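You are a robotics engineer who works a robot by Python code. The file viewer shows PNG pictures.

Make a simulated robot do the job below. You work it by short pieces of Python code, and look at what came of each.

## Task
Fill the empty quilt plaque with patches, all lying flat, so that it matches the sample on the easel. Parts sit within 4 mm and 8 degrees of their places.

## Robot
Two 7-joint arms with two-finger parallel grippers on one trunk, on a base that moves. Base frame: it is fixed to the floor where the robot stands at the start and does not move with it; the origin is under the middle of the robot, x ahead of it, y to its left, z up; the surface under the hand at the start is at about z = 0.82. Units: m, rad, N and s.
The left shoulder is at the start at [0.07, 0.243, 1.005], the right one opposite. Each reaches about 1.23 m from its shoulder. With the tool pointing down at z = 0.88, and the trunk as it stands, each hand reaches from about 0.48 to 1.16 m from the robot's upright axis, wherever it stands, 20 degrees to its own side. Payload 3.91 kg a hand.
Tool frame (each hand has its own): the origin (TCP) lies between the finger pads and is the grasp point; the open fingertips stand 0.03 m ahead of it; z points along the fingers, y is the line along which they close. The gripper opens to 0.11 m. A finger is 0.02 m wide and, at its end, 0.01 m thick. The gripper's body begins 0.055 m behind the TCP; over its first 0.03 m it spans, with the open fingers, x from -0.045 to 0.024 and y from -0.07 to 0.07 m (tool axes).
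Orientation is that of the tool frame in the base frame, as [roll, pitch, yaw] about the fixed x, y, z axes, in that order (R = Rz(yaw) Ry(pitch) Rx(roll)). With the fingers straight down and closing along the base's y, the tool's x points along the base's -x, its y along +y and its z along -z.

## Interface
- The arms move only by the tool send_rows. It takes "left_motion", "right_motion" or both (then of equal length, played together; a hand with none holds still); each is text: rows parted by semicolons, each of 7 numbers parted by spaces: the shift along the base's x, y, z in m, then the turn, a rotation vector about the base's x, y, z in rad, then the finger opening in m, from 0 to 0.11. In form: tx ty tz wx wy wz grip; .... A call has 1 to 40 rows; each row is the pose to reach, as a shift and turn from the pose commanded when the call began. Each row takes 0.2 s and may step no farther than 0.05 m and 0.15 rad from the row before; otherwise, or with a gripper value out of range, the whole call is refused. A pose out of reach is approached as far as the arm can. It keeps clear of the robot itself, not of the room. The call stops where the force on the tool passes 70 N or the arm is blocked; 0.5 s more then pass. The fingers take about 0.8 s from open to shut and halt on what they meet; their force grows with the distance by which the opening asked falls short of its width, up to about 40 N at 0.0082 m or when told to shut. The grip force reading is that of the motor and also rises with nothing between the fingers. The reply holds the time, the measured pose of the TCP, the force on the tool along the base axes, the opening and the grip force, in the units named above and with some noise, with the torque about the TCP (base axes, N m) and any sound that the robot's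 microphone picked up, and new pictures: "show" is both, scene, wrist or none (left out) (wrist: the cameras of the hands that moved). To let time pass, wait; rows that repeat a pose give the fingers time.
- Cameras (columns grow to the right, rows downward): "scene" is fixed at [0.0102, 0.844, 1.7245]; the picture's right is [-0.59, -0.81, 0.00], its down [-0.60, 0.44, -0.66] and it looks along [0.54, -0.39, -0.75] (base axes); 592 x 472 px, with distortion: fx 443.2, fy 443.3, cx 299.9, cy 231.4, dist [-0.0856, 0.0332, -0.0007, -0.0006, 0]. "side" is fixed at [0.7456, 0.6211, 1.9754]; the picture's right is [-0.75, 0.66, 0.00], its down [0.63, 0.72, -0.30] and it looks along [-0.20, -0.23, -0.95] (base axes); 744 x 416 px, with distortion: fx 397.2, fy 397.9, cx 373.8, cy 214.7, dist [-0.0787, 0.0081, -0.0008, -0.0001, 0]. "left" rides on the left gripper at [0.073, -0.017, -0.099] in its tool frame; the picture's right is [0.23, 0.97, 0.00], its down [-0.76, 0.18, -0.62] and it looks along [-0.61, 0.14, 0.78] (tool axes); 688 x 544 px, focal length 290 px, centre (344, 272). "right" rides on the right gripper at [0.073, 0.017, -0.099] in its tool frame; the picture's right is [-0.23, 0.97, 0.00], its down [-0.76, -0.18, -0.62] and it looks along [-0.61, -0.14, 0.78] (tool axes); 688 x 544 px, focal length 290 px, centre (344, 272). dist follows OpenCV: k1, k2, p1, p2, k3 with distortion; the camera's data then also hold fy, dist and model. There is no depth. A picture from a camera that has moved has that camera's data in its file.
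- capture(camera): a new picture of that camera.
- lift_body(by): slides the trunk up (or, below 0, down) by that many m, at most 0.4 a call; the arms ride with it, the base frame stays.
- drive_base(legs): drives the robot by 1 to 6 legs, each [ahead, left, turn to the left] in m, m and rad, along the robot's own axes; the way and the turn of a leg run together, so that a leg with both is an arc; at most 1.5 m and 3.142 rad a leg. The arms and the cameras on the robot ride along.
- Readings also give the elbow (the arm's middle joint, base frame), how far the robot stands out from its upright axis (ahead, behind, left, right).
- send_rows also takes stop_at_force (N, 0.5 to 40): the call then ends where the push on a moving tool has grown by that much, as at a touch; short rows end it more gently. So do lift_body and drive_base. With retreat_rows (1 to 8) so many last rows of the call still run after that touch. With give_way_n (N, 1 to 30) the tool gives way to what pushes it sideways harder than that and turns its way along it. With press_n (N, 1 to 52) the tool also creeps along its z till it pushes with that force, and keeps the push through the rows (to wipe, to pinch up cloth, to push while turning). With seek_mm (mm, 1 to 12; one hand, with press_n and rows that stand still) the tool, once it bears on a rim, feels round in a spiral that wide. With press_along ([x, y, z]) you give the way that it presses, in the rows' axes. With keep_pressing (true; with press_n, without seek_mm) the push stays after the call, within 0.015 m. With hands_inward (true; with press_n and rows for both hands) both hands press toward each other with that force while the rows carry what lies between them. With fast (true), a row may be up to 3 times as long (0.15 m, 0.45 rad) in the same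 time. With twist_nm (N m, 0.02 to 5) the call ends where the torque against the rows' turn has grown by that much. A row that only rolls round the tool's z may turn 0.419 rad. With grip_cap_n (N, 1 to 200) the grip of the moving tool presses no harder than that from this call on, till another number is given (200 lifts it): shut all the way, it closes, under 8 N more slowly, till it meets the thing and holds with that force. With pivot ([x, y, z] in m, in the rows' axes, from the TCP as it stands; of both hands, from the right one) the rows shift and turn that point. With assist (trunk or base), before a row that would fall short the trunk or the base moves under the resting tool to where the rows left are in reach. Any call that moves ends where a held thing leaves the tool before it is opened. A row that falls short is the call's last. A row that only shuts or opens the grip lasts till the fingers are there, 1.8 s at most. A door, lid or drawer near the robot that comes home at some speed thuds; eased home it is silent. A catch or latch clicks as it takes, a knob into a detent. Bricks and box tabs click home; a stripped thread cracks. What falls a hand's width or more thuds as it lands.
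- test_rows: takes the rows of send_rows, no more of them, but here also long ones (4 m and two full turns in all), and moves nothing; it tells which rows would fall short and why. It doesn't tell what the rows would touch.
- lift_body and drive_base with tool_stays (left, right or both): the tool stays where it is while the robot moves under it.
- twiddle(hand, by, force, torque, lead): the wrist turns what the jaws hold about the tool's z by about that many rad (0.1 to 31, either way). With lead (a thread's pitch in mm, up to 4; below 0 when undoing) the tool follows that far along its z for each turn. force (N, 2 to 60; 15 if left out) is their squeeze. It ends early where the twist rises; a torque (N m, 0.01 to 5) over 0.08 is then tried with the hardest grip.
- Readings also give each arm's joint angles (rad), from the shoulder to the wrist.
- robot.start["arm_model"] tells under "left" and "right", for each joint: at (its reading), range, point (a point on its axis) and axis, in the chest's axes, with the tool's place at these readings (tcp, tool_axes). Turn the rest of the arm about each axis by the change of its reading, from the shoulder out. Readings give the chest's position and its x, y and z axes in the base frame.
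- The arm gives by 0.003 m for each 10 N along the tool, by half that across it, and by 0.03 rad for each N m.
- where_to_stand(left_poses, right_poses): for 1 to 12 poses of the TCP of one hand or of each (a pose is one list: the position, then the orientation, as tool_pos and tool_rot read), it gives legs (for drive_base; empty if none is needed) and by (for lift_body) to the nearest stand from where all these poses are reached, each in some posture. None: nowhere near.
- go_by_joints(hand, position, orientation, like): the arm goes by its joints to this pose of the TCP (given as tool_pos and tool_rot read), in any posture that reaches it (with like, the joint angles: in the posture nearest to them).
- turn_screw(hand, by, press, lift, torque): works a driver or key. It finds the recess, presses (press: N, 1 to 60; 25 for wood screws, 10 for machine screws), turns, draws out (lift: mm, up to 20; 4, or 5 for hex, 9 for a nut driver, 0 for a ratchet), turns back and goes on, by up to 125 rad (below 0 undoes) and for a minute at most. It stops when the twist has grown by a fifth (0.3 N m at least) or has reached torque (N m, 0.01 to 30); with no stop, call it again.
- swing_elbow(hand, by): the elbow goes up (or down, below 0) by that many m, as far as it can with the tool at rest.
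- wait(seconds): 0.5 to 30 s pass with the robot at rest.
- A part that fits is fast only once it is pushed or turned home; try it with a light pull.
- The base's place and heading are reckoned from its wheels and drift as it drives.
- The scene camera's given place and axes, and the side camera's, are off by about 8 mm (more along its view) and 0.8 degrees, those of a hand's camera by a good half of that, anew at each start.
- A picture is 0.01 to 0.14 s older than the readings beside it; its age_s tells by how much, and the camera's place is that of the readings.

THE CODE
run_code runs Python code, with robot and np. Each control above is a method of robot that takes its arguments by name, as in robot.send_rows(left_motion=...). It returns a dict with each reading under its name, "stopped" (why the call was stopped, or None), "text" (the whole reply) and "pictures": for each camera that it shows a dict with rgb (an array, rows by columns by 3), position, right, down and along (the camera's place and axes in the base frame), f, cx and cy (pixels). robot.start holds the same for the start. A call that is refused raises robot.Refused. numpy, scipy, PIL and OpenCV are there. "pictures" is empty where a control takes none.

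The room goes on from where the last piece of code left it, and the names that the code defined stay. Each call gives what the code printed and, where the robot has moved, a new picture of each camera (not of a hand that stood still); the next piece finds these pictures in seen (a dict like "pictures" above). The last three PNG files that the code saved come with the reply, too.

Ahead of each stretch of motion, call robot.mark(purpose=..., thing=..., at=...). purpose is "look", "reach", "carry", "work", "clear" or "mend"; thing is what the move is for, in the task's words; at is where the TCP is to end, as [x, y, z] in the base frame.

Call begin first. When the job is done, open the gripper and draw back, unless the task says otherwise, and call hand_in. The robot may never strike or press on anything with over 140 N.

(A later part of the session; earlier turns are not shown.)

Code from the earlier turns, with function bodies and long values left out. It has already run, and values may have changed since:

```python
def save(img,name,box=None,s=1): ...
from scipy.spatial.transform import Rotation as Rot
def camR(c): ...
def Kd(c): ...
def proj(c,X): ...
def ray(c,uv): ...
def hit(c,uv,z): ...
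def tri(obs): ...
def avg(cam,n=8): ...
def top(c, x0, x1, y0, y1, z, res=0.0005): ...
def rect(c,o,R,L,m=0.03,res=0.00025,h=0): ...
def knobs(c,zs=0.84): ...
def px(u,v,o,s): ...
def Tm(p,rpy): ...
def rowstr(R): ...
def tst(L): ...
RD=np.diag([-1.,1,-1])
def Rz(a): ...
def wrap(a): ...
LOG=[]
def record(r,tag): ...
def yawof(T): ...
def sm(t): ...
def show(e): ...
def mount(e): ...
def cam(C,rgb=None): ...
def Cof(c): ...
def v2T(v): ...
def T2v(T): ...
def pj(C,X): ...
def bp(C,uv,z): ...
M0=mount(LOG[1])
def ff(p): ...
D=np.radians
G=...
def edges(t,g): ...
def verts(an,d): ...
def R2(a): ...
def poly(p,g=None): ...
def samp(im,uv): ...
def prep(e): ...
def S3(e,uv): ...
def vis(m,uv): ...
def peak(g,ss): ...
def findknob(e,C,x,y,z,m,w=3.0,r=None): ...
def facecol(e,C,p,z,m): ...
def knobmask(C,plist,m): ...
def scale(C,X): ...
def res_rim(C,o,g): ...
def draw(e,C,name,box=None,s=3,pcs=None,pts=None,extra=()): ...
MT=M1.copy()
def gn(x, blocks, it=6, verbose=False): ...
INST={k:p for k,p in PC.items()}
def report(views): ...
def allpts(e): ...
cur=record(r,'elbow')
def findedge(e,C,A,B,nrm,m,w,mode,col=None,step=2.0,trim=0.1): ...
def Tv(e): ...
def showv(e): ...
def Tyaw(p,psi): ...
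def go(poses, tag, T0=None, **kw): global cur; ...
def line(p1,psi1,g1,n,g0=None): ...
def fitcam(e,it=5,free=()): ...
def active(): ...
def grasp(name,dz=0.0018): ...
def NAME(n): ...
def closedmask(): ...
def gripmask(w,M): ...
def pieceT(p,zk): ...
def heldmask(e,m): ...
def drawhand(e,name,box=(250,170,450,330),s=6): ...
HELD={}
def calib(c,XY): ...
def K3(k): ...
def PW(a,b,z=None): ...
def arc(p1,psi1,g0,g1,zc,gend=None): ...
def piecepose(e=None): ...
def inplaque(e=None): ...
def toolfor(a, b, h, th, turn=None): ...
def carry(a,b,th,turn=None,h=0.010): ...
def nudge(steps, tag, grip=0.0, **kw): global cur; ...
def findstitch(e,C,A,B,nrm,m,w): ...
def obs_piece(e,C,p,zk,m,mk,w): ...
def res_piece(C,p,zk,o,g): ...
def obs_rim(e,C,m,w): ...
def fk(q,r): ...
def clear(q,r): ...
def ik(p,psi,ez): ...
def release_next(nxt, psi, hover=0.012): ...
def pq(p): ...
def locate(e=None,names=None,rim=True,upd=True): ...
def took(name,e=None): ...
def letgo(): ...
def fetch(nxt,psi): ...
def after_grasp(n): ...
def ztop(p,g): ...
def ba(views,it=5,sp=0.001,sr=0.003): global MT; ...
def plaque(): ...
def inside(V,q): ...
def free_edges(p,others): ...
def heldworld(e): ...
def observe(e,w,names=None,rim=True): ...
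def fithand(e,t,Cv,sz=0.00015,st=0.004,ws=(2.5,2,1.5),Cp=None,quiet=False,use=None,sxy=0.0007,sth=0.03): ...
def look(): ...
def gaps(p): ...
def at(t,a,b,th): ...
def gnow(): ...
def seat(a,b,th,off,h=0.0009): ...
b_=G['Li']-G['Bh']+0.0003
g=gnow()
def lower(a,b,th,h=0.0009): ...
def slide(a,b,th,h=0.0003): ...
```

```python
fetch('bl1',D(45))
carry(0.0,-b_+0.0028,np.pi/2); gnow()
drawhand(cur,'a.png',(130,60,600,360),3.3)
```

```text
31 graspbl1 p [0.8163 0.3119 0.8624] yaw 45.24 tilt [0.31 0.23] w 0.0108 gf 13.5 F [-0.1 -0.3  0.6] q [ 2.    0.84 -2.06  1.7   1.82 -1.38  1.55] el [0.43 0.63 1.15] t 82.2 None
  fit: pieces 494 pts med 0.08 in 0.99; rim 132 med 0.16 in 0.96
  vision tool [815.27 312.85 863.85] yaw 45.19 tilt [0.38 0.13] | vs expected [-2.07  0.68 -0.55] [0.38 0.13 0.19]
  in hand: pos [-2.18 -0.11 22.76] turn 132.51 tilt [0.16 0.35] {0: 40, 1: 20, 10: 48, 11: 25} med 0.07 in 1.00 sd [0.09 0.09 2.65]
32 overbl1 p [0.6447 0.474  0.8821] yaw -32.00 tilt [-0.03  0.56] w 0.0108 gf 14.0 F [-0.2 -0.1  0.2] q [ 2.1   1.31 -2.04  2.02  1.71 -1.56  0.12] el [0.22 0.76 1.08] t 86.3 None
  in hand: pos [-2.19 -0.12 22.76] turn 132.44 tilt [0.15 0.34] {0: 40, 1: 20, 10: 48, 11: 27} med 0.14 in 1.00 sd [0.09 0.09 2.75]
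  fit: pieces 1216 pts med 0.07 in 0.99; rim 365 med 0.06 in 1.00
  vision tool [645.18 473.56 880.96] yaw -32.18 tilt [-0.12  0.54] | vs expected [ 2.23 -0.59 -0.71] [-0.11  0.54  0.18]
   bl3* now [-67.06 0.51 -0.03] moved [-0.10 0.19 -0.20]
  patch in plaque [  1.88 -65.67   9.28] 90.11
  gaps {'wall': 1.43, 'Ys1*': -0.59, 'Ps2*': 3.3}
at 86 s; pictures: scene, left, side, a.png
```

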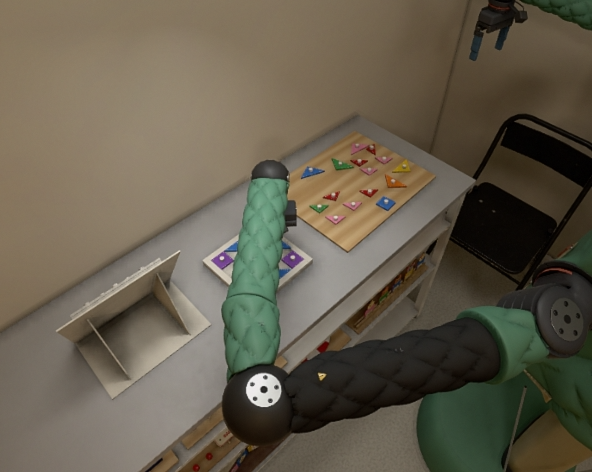

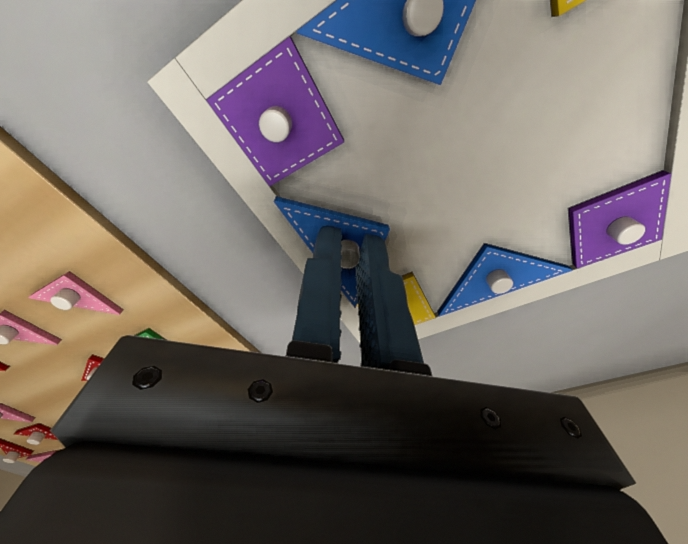

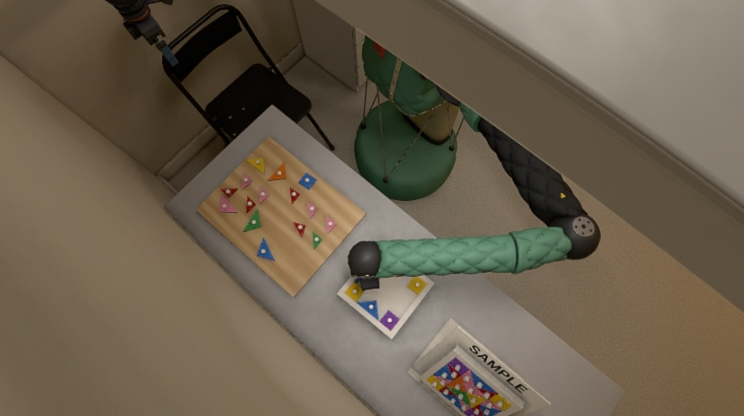

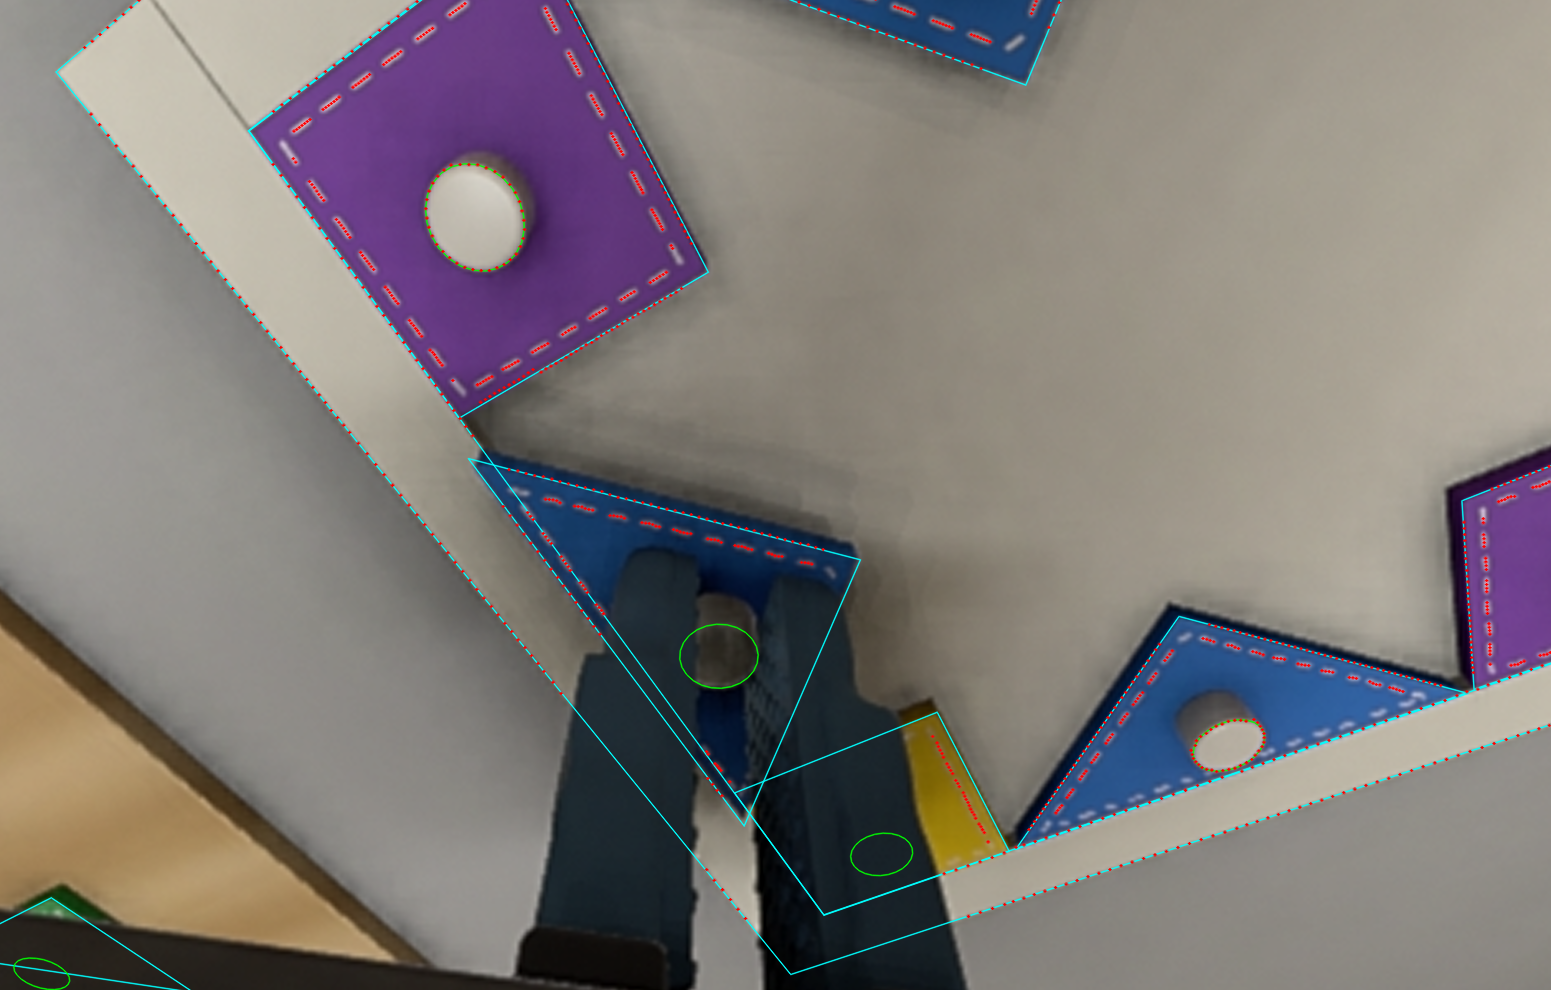

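```python
cur['Tx'][:3,3]=(cur['Tx'][:3,3]+Tv(cur)[:3,3])/2
seat(0.0,-b_,np.pi/2,(0.0,0.002))
drawhand(cur,'a.png',(240,150,460,320),6)
```

```text
33 downbl1 p [0.6432 0.4725 0.8727] yaw -32.00 tilt [-0.03  0.56] w 0.0108 gf 14.2 F [-0.4  0.   0. ] q [ 2.09  1.31 -2.04  2.03  1.7  -1.55  0.12] el [0.22 0.76 1.08] t 87.2 None
  in hand: pos [-2.20 -0.12 22.76] turn 132.49 tilt [0.16 0.34] {0: 40, 10: 48, 11: 28} med 0.09 in 1.00 sd [0.09 0.09 2.79]
  fit: pieces 1176 pts med 0.06 in 0.99; rim 340 med 0.05 in 1.00
  vision tool [643.15 472.75 873.17] yaw -32.17 tilt [-0.1   0.55] | vs expected [-0.54 -0.56  0.71] [0.01 0.   0.12]
  patch in plaque [ -0.25 -66.1    1.48] 90.17
  gaps {'wall': 0.96, 'Ys1*': 1.52, 'Ps2*': 1.19}
34 slidebl1 p [0.6435 0.4722 0.8714] yaw -32.63 tilt [-0.12  0.41] w 0.0108 gf 13.7 F [-0.2  0.4  1.2] q [ 2.09  1.31 -2.04  2.03  1.7  -1.55  0.11] el [0.23 0.76 1.08] t 88.0 None
  in hand: pos [-2.17 -0.15 22.76] turn 132.46 tilt [0.16 0.35] {0: 40, 10: 47, 11: 25} med 0.08 in 1.00 sd [0.09 0.09 2.92]
  fit: pieces 1182 pts med 0.06 in 0.99; rim 330 med 0.06 in 1.00
  vision tool [643.26 472.01 872.15] yaw -32.66 tilt [-0.14  0.52] | vs expected [-0.38  0.56  0.17] [-0.04 -0.03 -0.32]
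  patch in plaque [ -0.32 -66.89   0.47] 89.65
  gaps {'wall': 0.03, 'Ys1*': 1.75, 'Ps2*': 0.97}
at 88 s; pictures: scene, left, side, a.png
```

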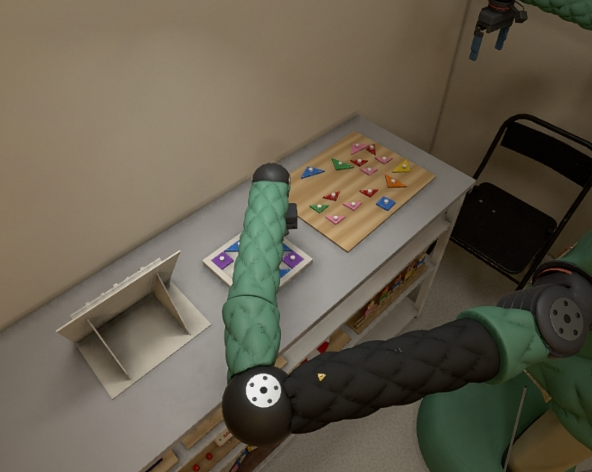

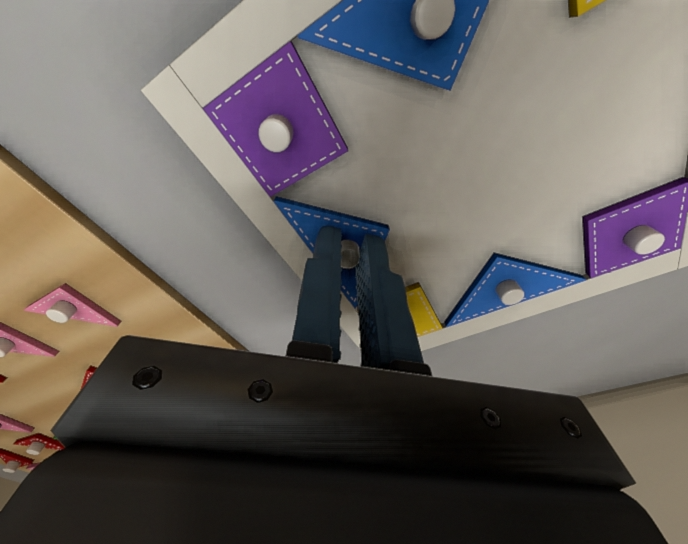

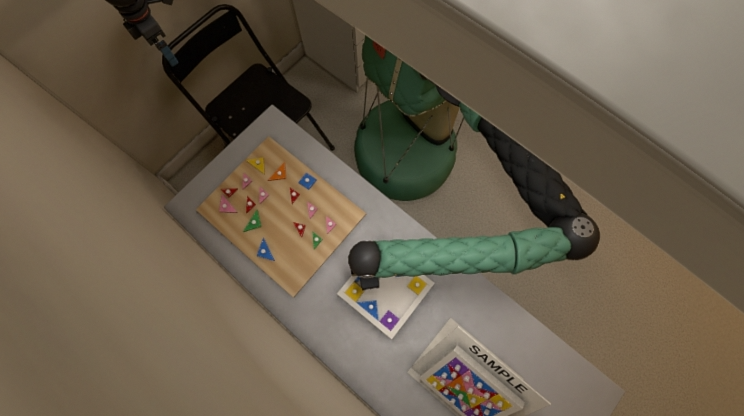

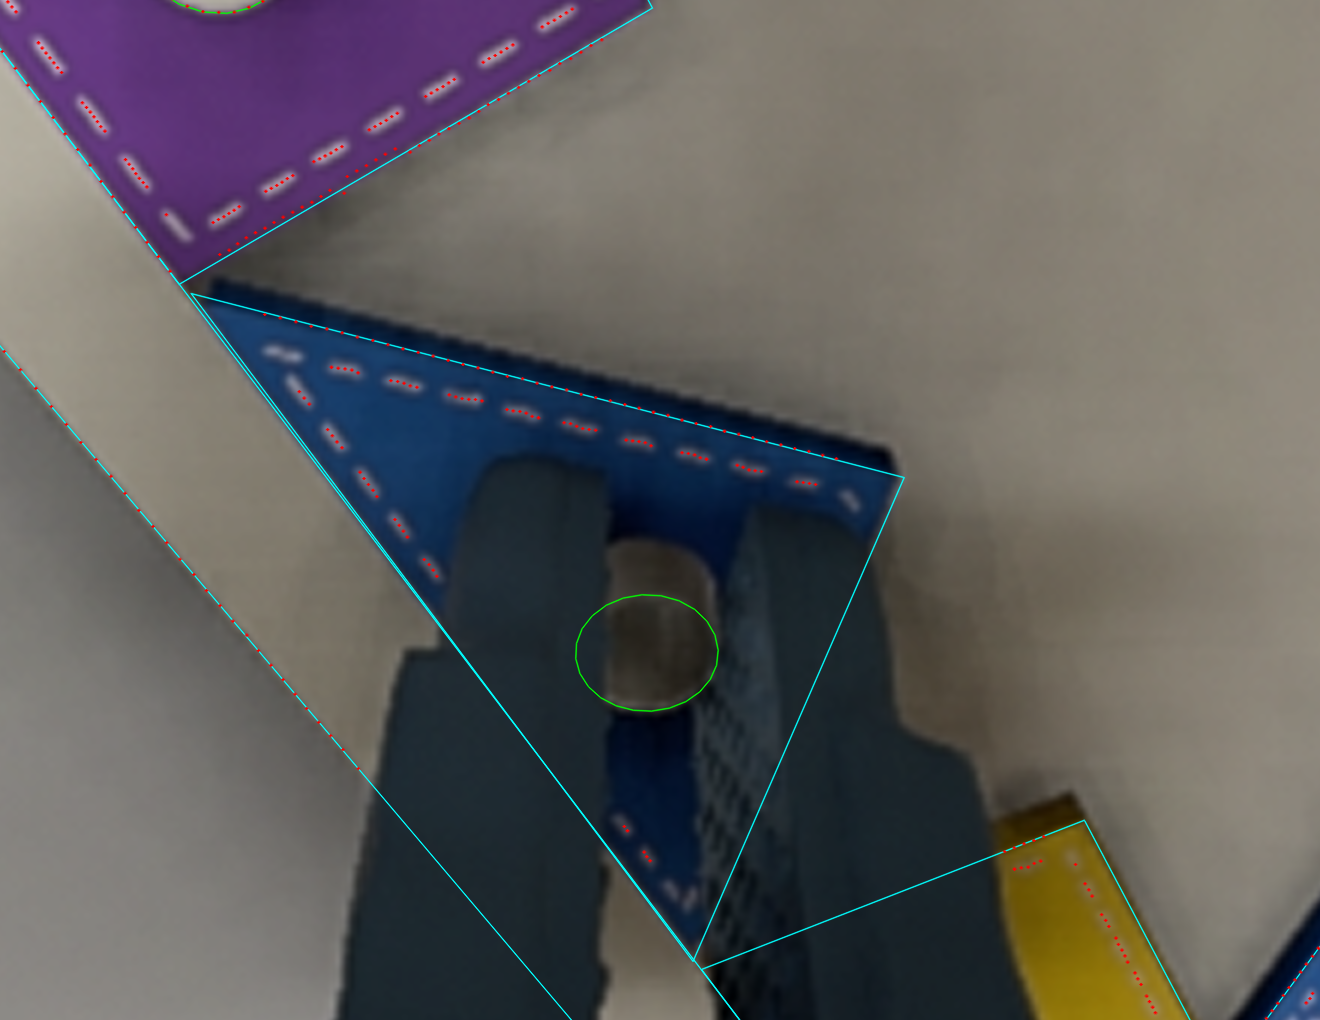

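```python
DO=np.array([0.0008,0.0014,0])
def go(poses,tag,**kw):
    global cur
    T0=Tv(cur); y0=cur['psi']+wrap(yawof(T0)-cur['psi'])
    Rt=Rot.from_matrix((Rz(y0)@RD)@T0[:3,:3].T); lev=kw.pop('level',0.7)
    R=[]; n=len(poses)
    for i,(p,psi,g) in enumerate(poses):
        k=min(1,(i+1)/min(n,3))*lev
        rv=(Rot.from_rotvec([0,0,psi-y0])*Rot.from_rotvec(Rt.as_rotvec()*k)).as_rotvec()
        R.append([*(np.array(p)-T0[:3,3]-(Rz(psi)-Rz(y0))@DO),*rv,g])
    if abs(poses[-1][1]-y0)>0.5:
        t=robot.test_rows(left_motion=rowstr(R))['text']
        assert t.startswith('every row'),t
    r=robot.send_rows(left_motion=rowstr(R),show='wrist',**kw)
    cur=record(r,tag); cur['Tx']=Tyaw(poses[-1][0],poses[-1][1]); cur['psi']=poses[-1][1]
    cur['c']=avg('left',2); show(cur)
    T2=Cof(cur['c'])@np.linalg.inv(M0)
    Tb=cur['T'].copy(); Tb[:3,3]=(cur['T'][:3,3]+T2[:3,3])/2; Tb[:3,:3]=Rot.from_matrix([cur['T'][:3,:3],T2[:3,:3]]).mean().as_matrix()
    Tb[:3,3]+=(Rz(cur['psi'])-np.eye(3))@DO; cur['Tb']=Tb
    Ti=Tb.copy()
    if not r['stopped']:
        Ti[:3,3]=(Tb[:3,3]+cur['Tx'][:3,3])/2; Ti[:3,:3]=Rot.from_matrix([Tb[:3,:3],Tb[:3,:3],cur['Tx'][:3,:3]]).mean().as_matrix()
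    cur['C']=Ti@MT; cur['r']=r
    for e in LOG[:-3]: e.pop('im',None)
    return cur
fetch('bl2',D(55))
carry(0.0,b_-0.0015,-np.pi/2); gnow()
drawhand(cur,'a.png',(130,60,600,360),3.3)
```

```text
35 graspbl2 p [0.8385 0.2183 0.8653] yaw 55.27 tilt [0.14 0.3 ] w 0.0109 gf 16.7 F [-0.3  0.6  0.6] q [ 1.98  0.69 -2.06  1.65  1.87 -1.34  1.81] el [0.48 0.56 1.17] t 94.8 None
  fit: pieces 572 pts med 0.08 in 0.99; rim 76 med 0.30 in 0.79
  vision tool [837.02 218.2  864.67] yaw 55.13 tilt [0.1  0.19] | vs expected [1.4  0.   0.27] [0.1  0.19 0.13]
  in hand: pos [-1.05 -0.15 23.53] turn -67.13 tilt [-0.11  0.2 ] {0: 5, 1: 17, 2: 32, 10: 8, 11: 24, 12: 27} med 0.05 in 1.00 sd [0.08 0.11 3.8 ]
36 overbl2 p [0.6195 0.6021 0.8807] yaw -12.75 tilt [-0.19  0.1 ] w 0.0109 gf 17.7 F [-0.1  0.7  0.5] q [ 2.19  1.48 -2.09  1.93  1.66 -1.64  0.22] el [0.15 0.78 1.03] t 99.0 None
  in hand: pos [-1.03 -0.17 23.48] turn -67.11 tilt [-0.19  0.17] {0: 5, 1: 17, 2: 32, 10: 8, 11: 24, 12: 26} med 0.10 in 0.93 sd [0.08 0.1  3.64]
  fit: pieces 1243 pts med 0.07 in 0.99; rim 415 med 0.08 in 1.00
  vision tool [620.42 601.4  881.83] yaw -12.83 tilt [-0.17  0.13] | vs expected [-0.28 -0.47 -0.61] [-0.17  0.13 -0.11]
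   bl4* now [67.18 -0.11 -179.92] moved [-0.01 -0.00 0.11]
   bl1* now [-0.23 -67.07 89.85] moved [0.10 -0.17 0.19]
  patch in plaque [-0.45 65.49  9.44] -90.09
  gaps {'wall': 1.62, 'Ps1*': 1.77, 'Ys2*': 0.88}
at 99 s; pictures: scene, left, side, a.png
```

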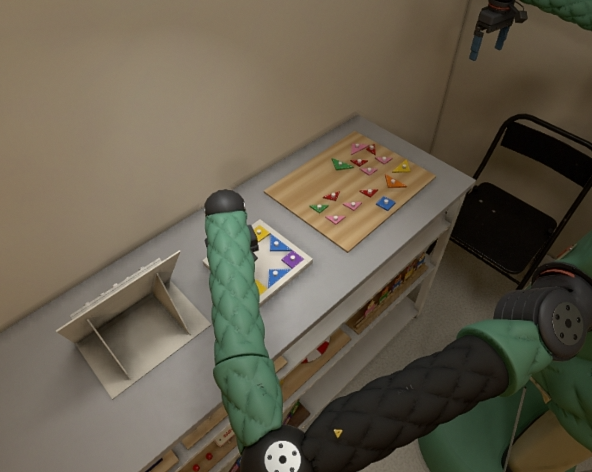

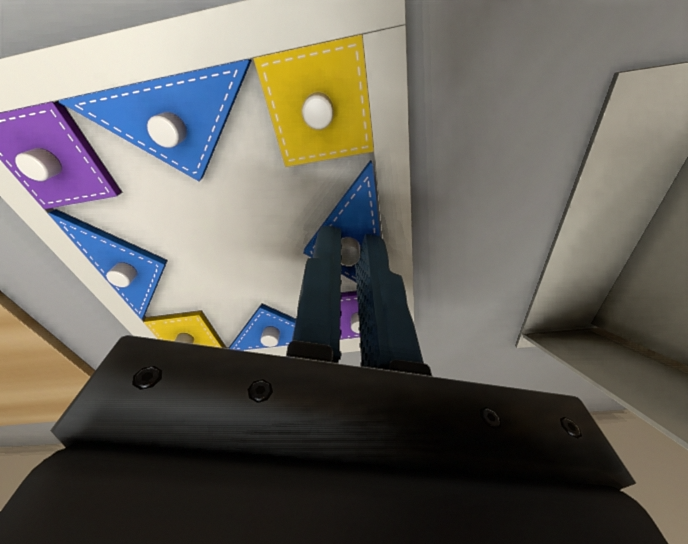

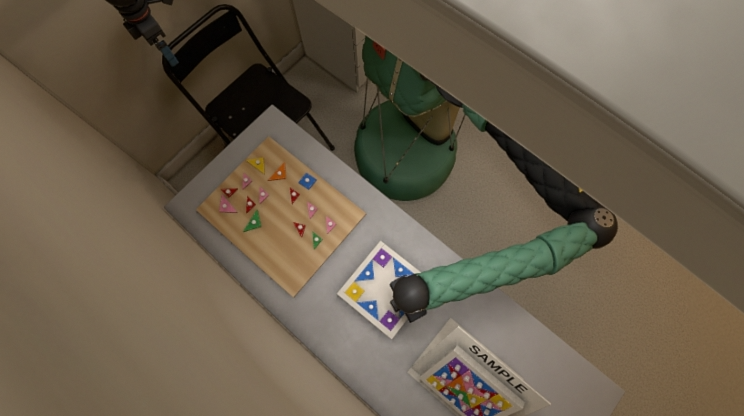

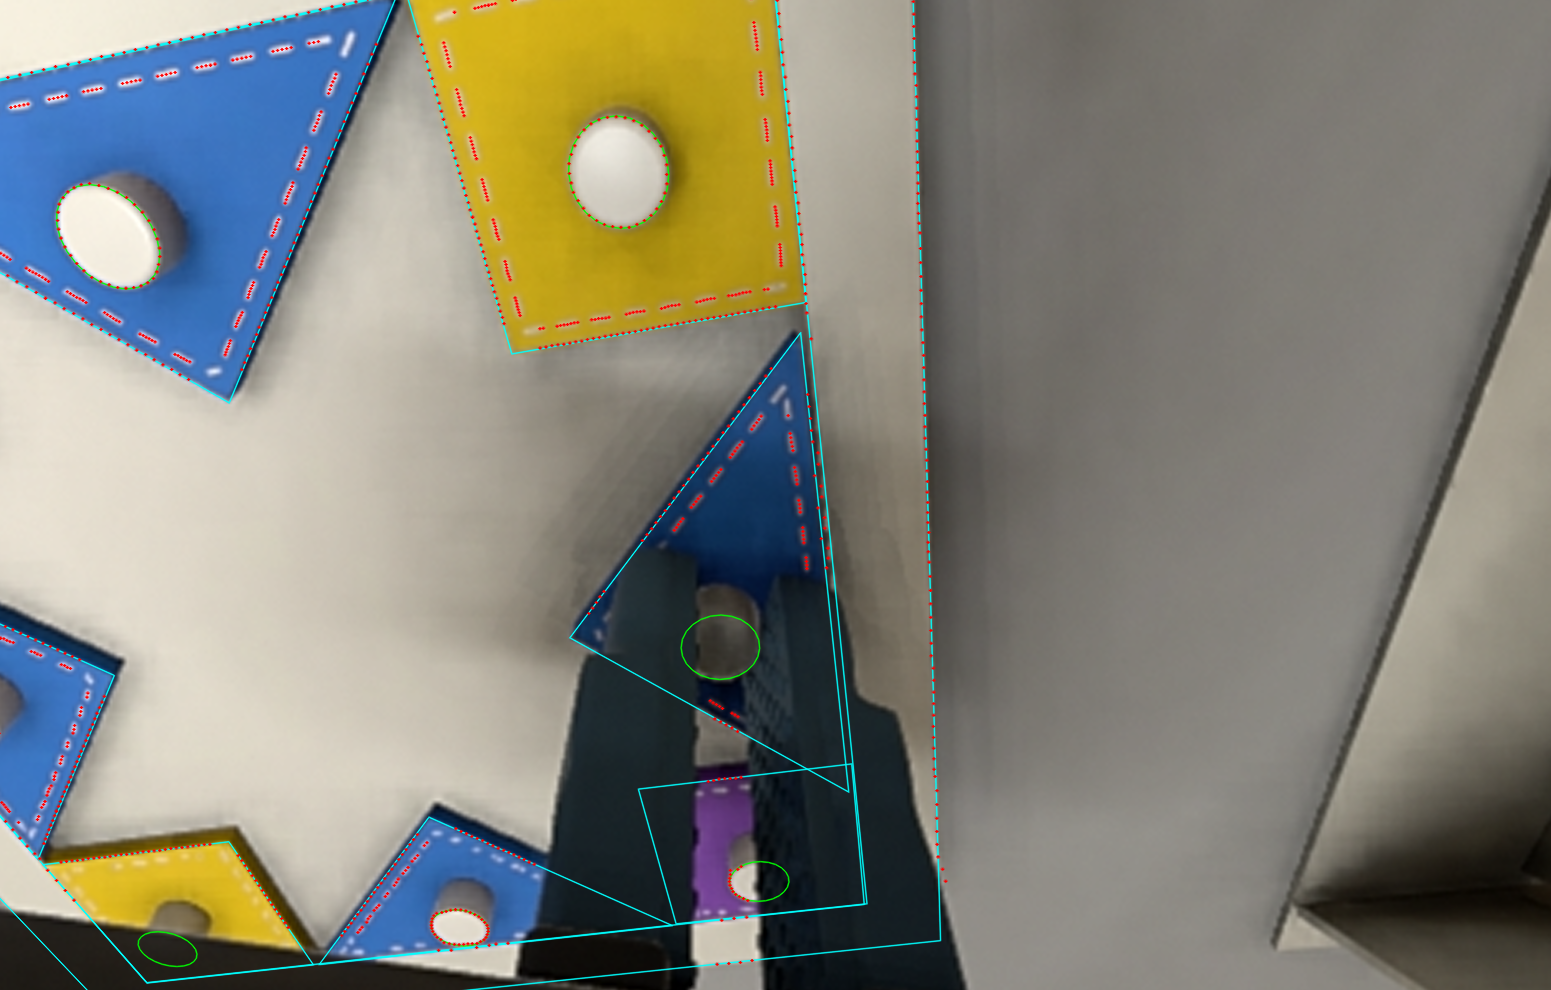

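```python
seat(0.0,b_,-np.pi/2,(0.0,-0.002))
plaque()
drawhand(cur,'a.png',(240,130,460,320),6)
```

```text
37 downbl2 p [0.6204 0.5997 0.8723] yaw -12.75 tilt [-0.19  0.1 ] w 0.0109 gf 17.2 F [ 0.1 -0.7  0.1] q [ 2.18  1.48 -2.09  1.93  1.65 -1.63  0.22] el [0.14 0.78 1.03] t 99.9 None
  in hand: pos [-1.07 -0.17 23.49] turn -67.08 tilt [-0.18  0.17] {0: 5, 2: 32, 10: 8, 11: 24, 12: 26} med 0.07 in 1.00 sd [0.08 0.1  3.69]
  fit: pieces 1198 pts med 0.06 in 0.99; rim 406 med 0.09 in 0.98
  vision tool [620.91 600.79 873.46] yaw -12.83 tilt [-0.18  0.12] | vs expected [ 0.14 -0.52  0.37] [-0.01 -0.01 -0.1 ]
   bl4* now [67.27 -0.09 179.98] moved [0.09 0.02 -0.10]
  patch in plaque [-0.04 64.79  1.05] -90.07
  gaps {'wall': 2.34, 'Ps1*': 1.36, 'Ys2*': 1.28}
38 slidebl2 p [0.62   0.6032 0.8733] yaw -12.75 tilt [-0.38  0.03] w 0.0109 gf 16.6 F [ 0.4 -0.9 -0.3] q [ 2.18  1.48 -2.09  1.93  1.65 -1.63  0.21] el [0.14 0.78 1.03] t 100.7 None
  in hand: pos [-1.07 -0.18 23.49] turn -67.17 tilt [-0.19  0.17] {0: 5, 2: 32, 10: 8, 11: 24, 12: 26} med 0.06 in 1.00 sd [0.08 0.1  3.68]
  fit: pieces 1182 pts med 0.06 in 0.99; rim 377 med 0.09 in 0.99
  vision tool [620.53 603.15 872.81] yaw -12.85 tilt [-0.24  0.1 ] | vs expected [ 0.06 -0.29  0.11] [-0.06 -0.02 -0.08]
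  patch in plaque [ 0.01 67.14  0.41] -90.17
  gaps {'wall': -0.09, 'Ps1*': 1.3, 'Ys2*': 1.36}
Ys1* [63.51 -63.55 -0.08]  Ps1* [63.33 63.21 -0.53]  Ys2* [-63.46 63.53 -0.03]  Ps2* [-63.51 -63.59 0.01]  bl4* [67.16 -0.05 179.93]  bl3* [-67.07 0.39 0.02]  bl1* [-0.25 -67.06 89.91]
at 101 s; pictures: scene, left, side, a.png
```

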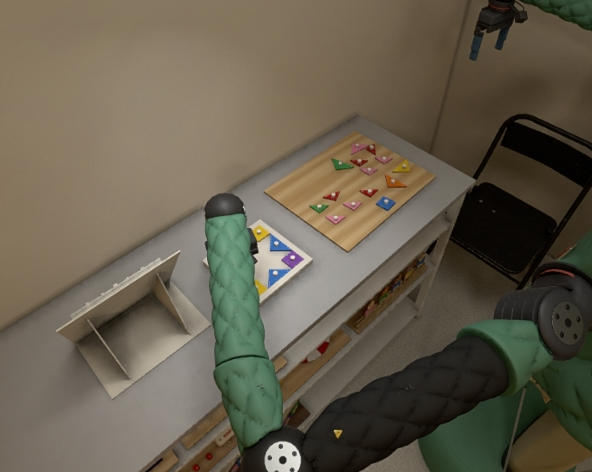

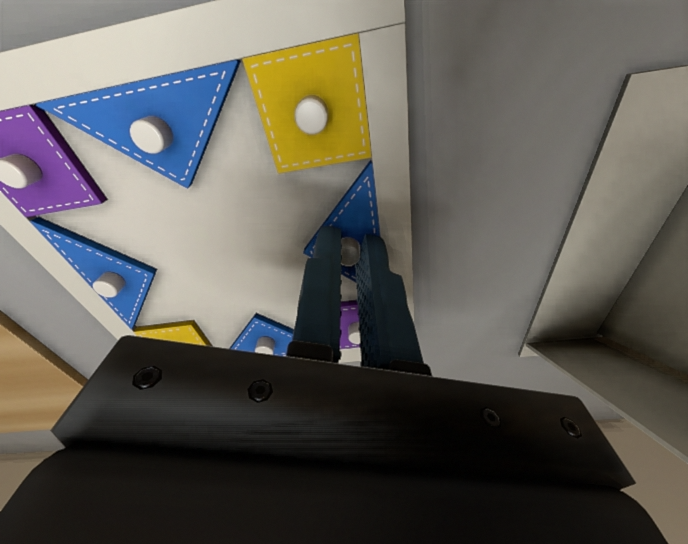

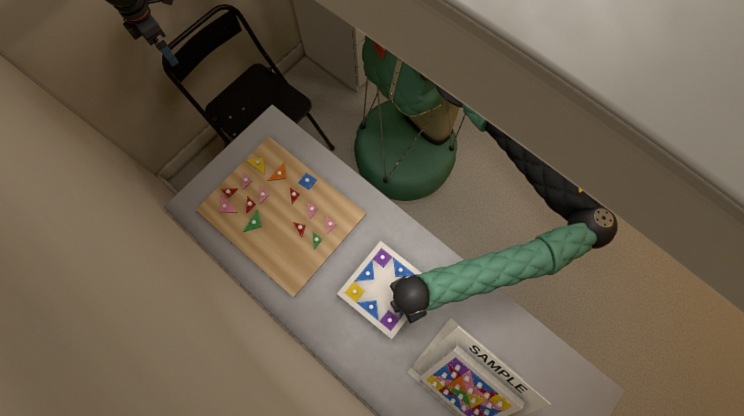

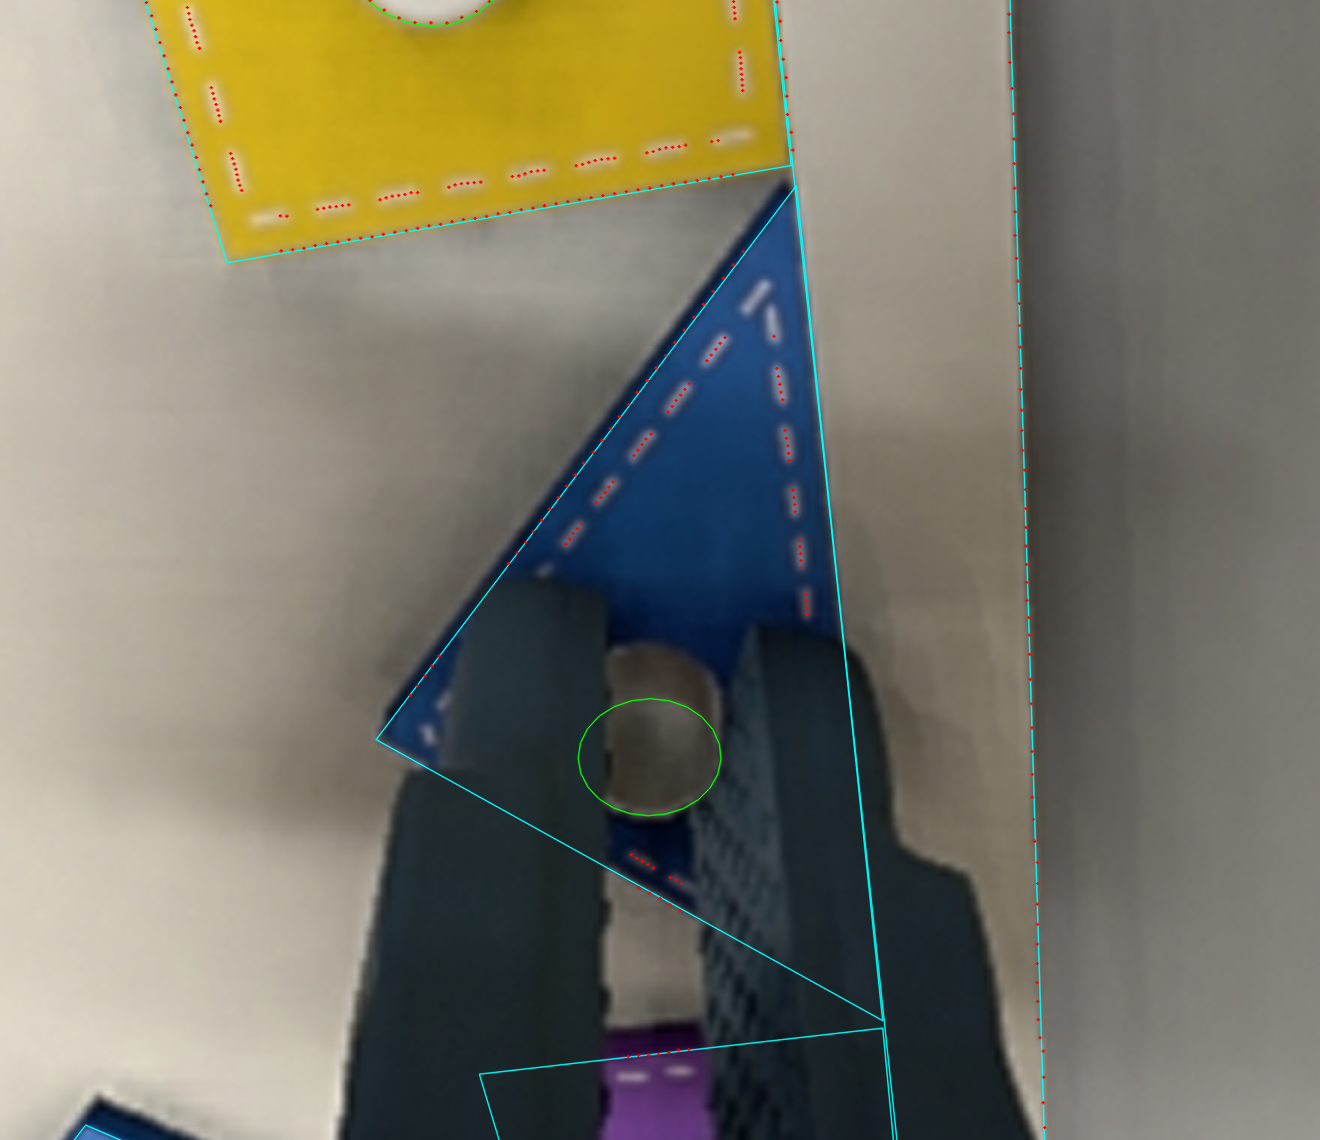

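```python
def small(k,sg):
    # side k (0 far, 1 left, 2 near, 3 right), sg=+1 pink, -1 red: place, heading and landing offset
    R=R2(k*np.pi/2); a,b=R@[0.0552,sg*0.0300]; off=R@[-0.0021,-sg*0.0008]
    return a,b,wrap(sg*D(135)+k*np.pi/2),off
for k in range(4):
    for sg in(1,-1):
        a,b,th,off=small(k,sg); print(k,sg,round(a*1e3,1),round(b*1e3,1),round(np.degrees(th)),gaps(at('s',a,b,th)),gaps(at('s',a+off[0],b+off[1],th)))
fetch('pk1',D(12))
a,b,th,off=small(0,1); carry(a+off[0],b+off[1]+0.0005,th); gnow()
drawhand(cur,'a.png',(230,150,470,330),6); save(cur['c']['rgb'],'b.png',(270,180,430,300),8)
```

```text
0 1 55.2 30.0 135 {'wall': 0.07, 'Ps1*': 0.28, 'bl4*': 0.46} {'wall': 2.17, 'Ps1*': 1.1, 'bl4*': 1.37}
0 -1 55.2 -30.0 -135 {'wall': 0.07, 'Ys1*': 0.79, 'bl4*': 0.36} {'wall': 2.17, 'Ys1*': 1.59, 'bl4*': 1.28}
1 1 -30.0 55.2 -135 {'wall': 0.07, 'Ys2*': 0.72} {'wall': 2.17, 'Ys2*': 1.52}
1 -1 30.0 55.2 -45 {'wall': 0.07, 'Ps1*': 0.41} {'wall': 2.17, 'Ps1*': 1.21}
2 1 -55.2 -30.0 -45 {'wall': 0.07, 'Ps2*': 0.85, 'bl3*': 0.64} {'wall': 2.17, 'Ps2*': 1.65, 'bl3*': 1.56}
2 -1 -55.2 30.0 45 {'wall': 0.07, 'Ys2*': 0.79, 'bl3*': 0.1} {'wall': 2.17, 'Ys2*': 1.59, 'bl3*': 1.01}
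3 1 30.0 -55.2 45 {'wall': 0.07, 'Ys1*': 0.75, 'bl1*': 0.52} {'wall': 2.17, 'Ys1*': 1.55, 'bl1*': 1.44}
3 -1 -30.0 -55.2 135 {'wall': 0.07, 'Ps2*': 0.78, 'bl1*': 0.13} {'wall': 2.17, 'Ps2*': 1.58, 'bl1*': 1.06}
39 grasppk1 p [0.6322 0.2835 0.8643] yaw 12.18 tilt [0.03 0.3 ] w 0.0106 gf 17.5 F [0.4 0.  0.3] q [ 2.08  1.03 -2.06  2.16  1.76 -1.4   1.25] el [0.34 0.69 1.14] t 106.9 None
  fit: pieces 704 pts med 0.07 in 1.00; rim 148 med 0.21 in 0.97
  vision tool [632.11 284.19 864.21] yaw 12.11 tilt [0.05 0.21] | vs expected [ 0.22  1.18 -0.19] [0.05 0.21 0.11]
  in hand: pos [0.18 -0.23 23.14] turn 132.01 tilt [-0.22  0.11] {0: 40, 1: 12, 10: 16, 11: 7} med 0.09 in 1.00 sd [0.11 0.13 4.7 ]
40 overpk1 p [0.68   0.5731 0.8828] yaw 13.10 tilt [ 0.24 -0.36] w 0.0106 gf 17.2 F [ 0.2 -0.3 -0.4] q [ 2.14  1.35 -2.09  1.84  1.69 -1.57  0.69] el [0.21 0.76 1.07] t 110.4 None
  in hand: pos [0.09 -0.23 23.12] turn 132.05 tilt [-0.22  0.11] {1: 14, 10: 13, 11: 7} med 0.19 in 0.97 sd [0.11 0.13 4.98]
  fit: pieces 1087 pts med 0.05 in 0.99; rim 423 med 0.05 in 1.00
  vision tool [680.43 574.7  882.51] yaw 13.08 tilt [ 0.25 -0.35] | vs expected [-0.05 -0.71  0.47] [ 0.25 -0.35 -0.06]
   bl2* now [-0.14 67.09 -90.10] moved [-0.15 -0.05 0.07]
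  patch in plaque [53.17 29.09 10.48] 134.98
  gaps {'wall': 2.1, 'Ps1*': 1.34, 'bl4*': 1.26}
at 110 s; pictures: scene, left, side, a.png, b.png
```

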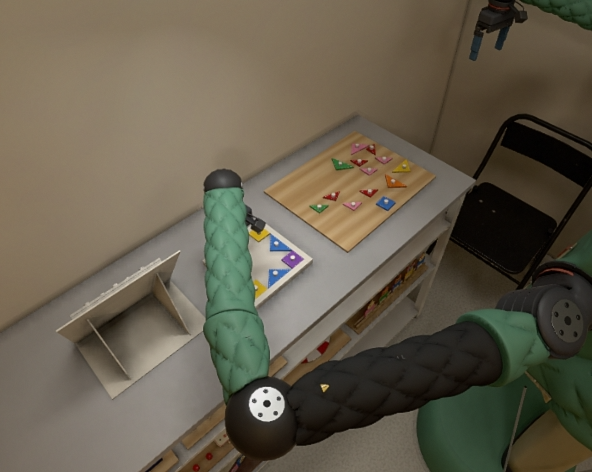

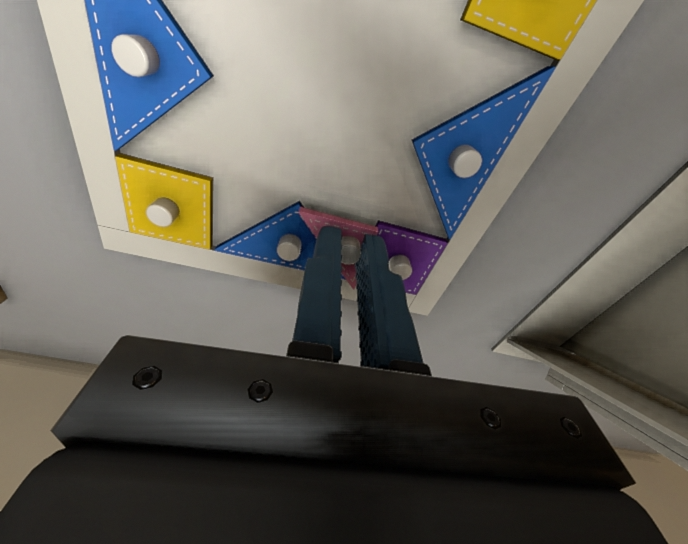

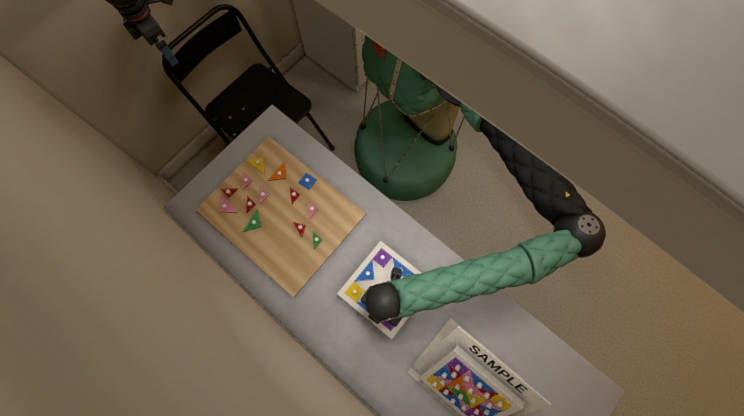

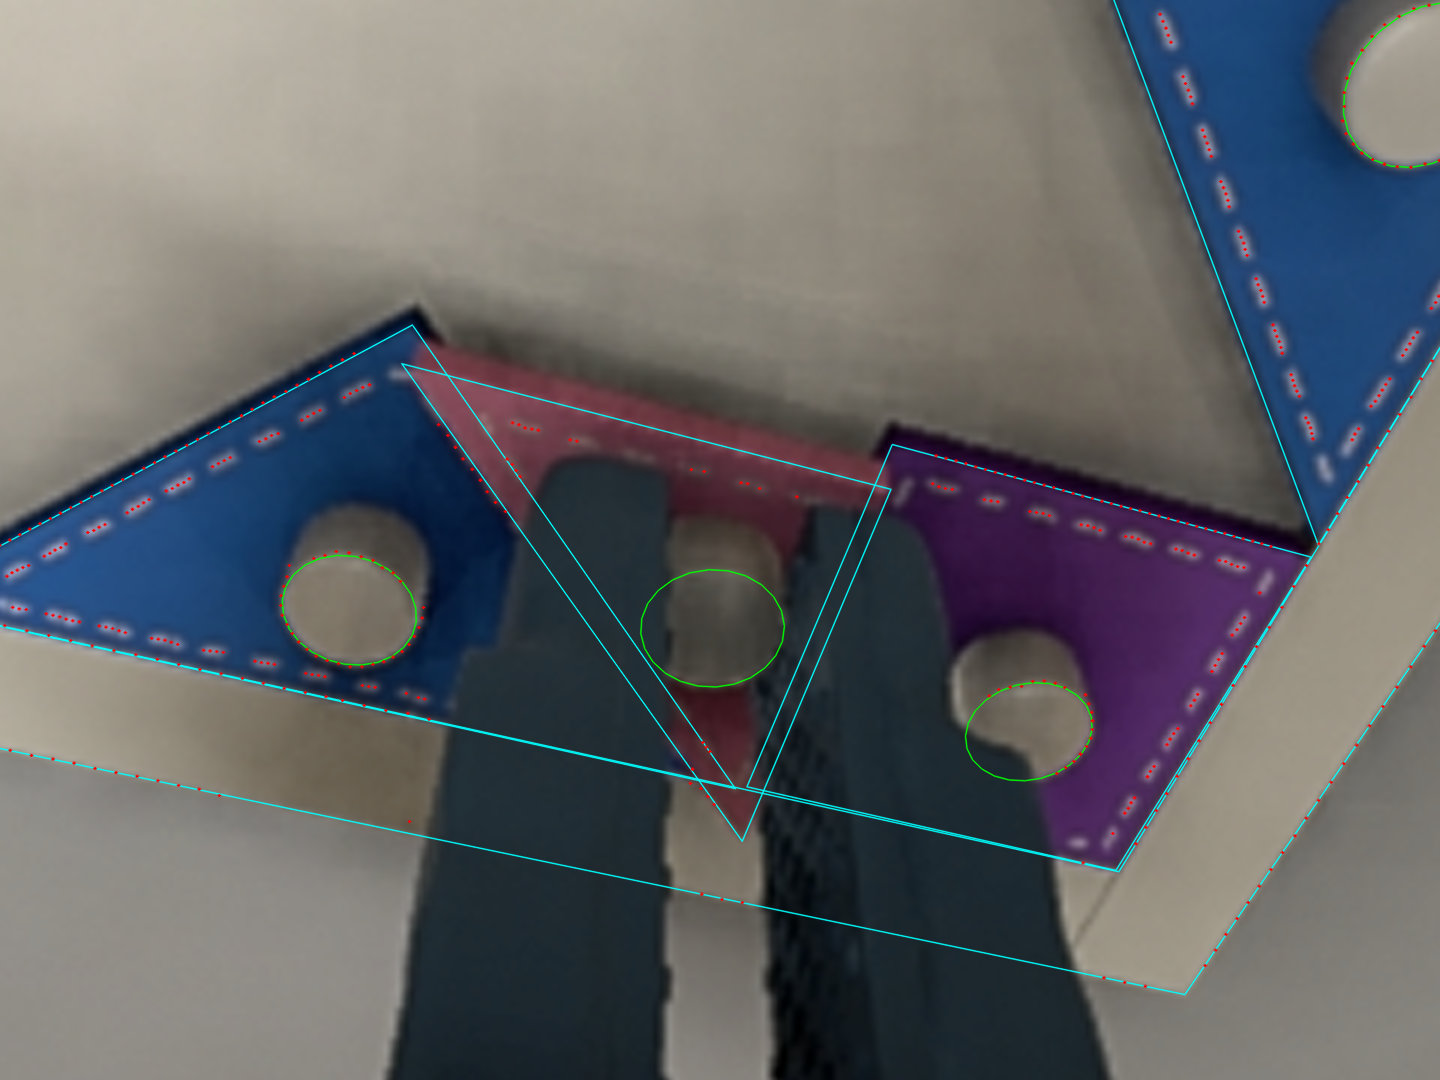

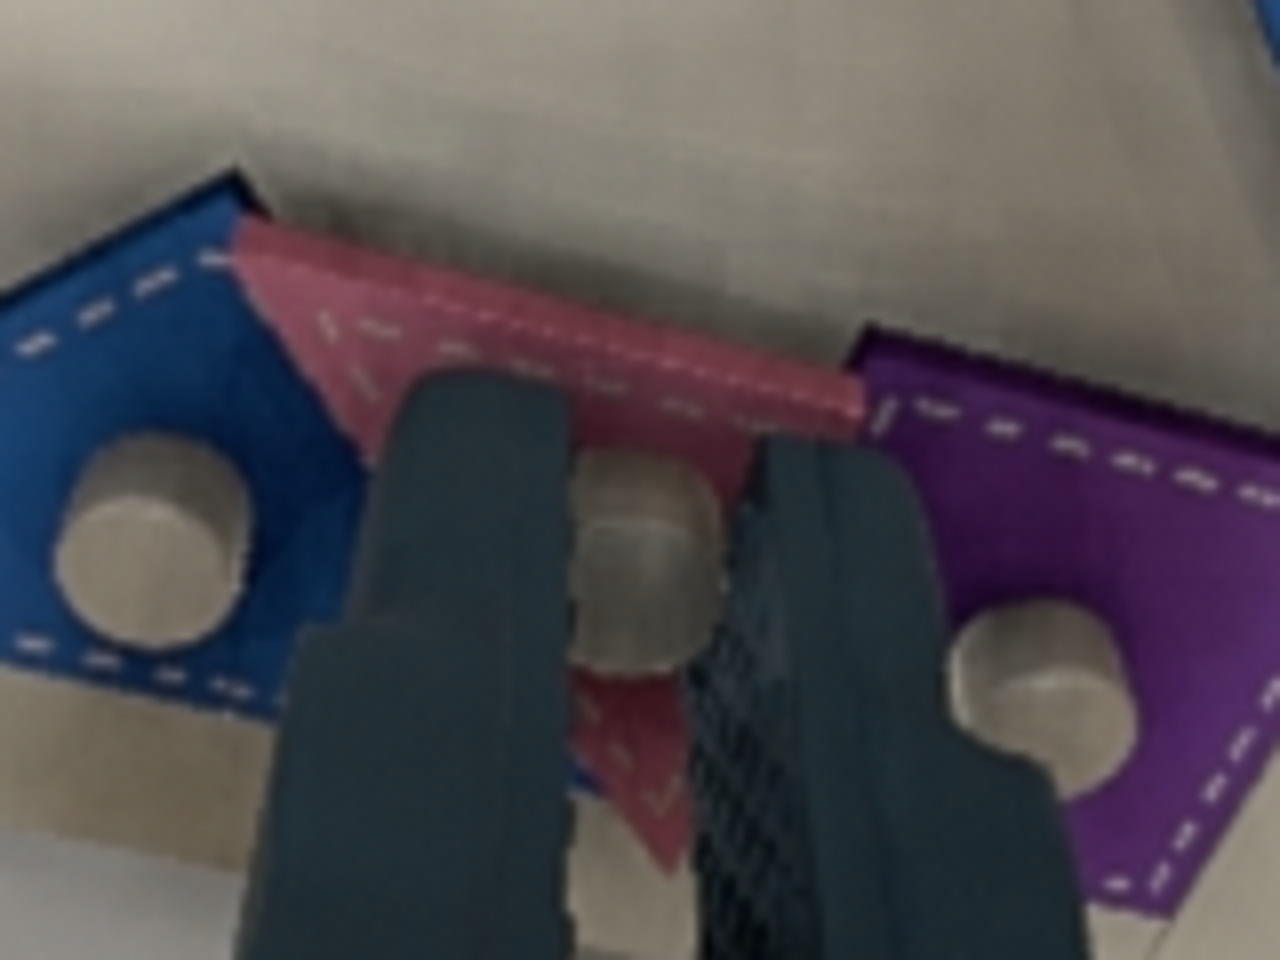

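```python
def small(k,sg,depth=0.05515,back=0.0025):
    R=R2(k*np.pi/2); th=wrap(sg*D(135)+k*np.pi/2); out=[]
    for X in(depth,depth-back):
        best=None
        for Y in np.arange(0.0275,0.0315,0.00005):
            a,b=R@[X,sg*Y]; g=gaps(at('s',a,b,th)); v=[x for n,x in g.items() if n!='wall' and INST[n]['t']!='s']
            s_=min(v) if v else 9
            if best is None or s_>best[0]: best=(s_,a,b)
        out.append(np.array(best[1:]))
    return out[0][0],out[0][1],th,out[1]-out[0]
def put(k,sg):
    a,b,th,off=small(k,sg); print('target',round(a*1e3,2),round(b*1e3,2),gaps(at('s',a,b,th)),'landing',gaps(at('s',a+off[0],b+off[1],th)))
    return seat(a,b,th,off)
put(0,1)
drawhand(cur,'a.png',(230,150,470,330),6)
```

```text
target 55.15 29.95 {'wall': 0.12, 'Ps1*': 0.46, 'bl4*': 0.46} landing {'wall': 2.62, 'Ps1*': 1.53, 'bl4*': 1.48}
41 downpk1 p [0.6805 0.5739 0.8721] yaw 13.16 tilt [ 0.33 -0.27] w 0.0106 gf 17.1 F [ 0.6 -0.7  0.1] q [ 2.12  1.35 -2.09  1.84  1.68 -1.55  0.7 ] el [0.21 0.76 1.07] t 111.2 None
  in hand: pos [0.19 -0.24 23.13] turn 131.92 tilt [-0.23  0.11] {0: 40, 10: 16, 11: 7} med 0.14 in 1.00 sd [0.11 0.12 4.97]
  fit: pieces 1110 pts med 0.05 in 0.99; rim 439 med 0.06 in 1.00
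  vision tool [679.95 574.29 872.5 ] yaw 13.09 tilt [ 0.25 -0.34] | vs expected [ 0.02  0.11 -0.59] [ 0.    0.01 -0.02]
  patch in plaque [52.53 28.75  0.46] 134.85
  gaps {'wall': 2.71, 'Ps1*': 1.75, 'bl4*': 1.47}
42 slidepk1 p [0.6822 0.5751 0.8726] yaw 13.73 tilt [ 0.2  -0.19] w 0.0106 gf 17.3 F [-0.7  0.2 -0.1] q [ 2.12  1.34 -2.09  1.84  1.68 -1.55  0.7 ] el [0.21 0.76 1.07] t 111.9 None
  in hand: pos [0.21 -0.24 23.14] turn 131.90 tilt [-0.23  0.11] {0: 40, 10: 13, 11: 7} med 0.10 in 1.00 sd [0.11 0.13 5.04]
  fit: pieces 1129 pts med 0.05 in 0.99; rim 434 med 0.05 in 1.00
  vision tool [682.38 575.04 872.62] yaw 13.57 tilt [ 0.18 -0.28] | vs expected [ 0.06 -0.89  0.27] [-0.07  0.06  0.33]
  patch in plaque [55.   29.04  0.57] 135.32
  gaps {'wall': 0.34, 'Ps1*': 1.23, 'bl4*': -0.14}
at 112 s; pictures: scene, left, side, a.png
```

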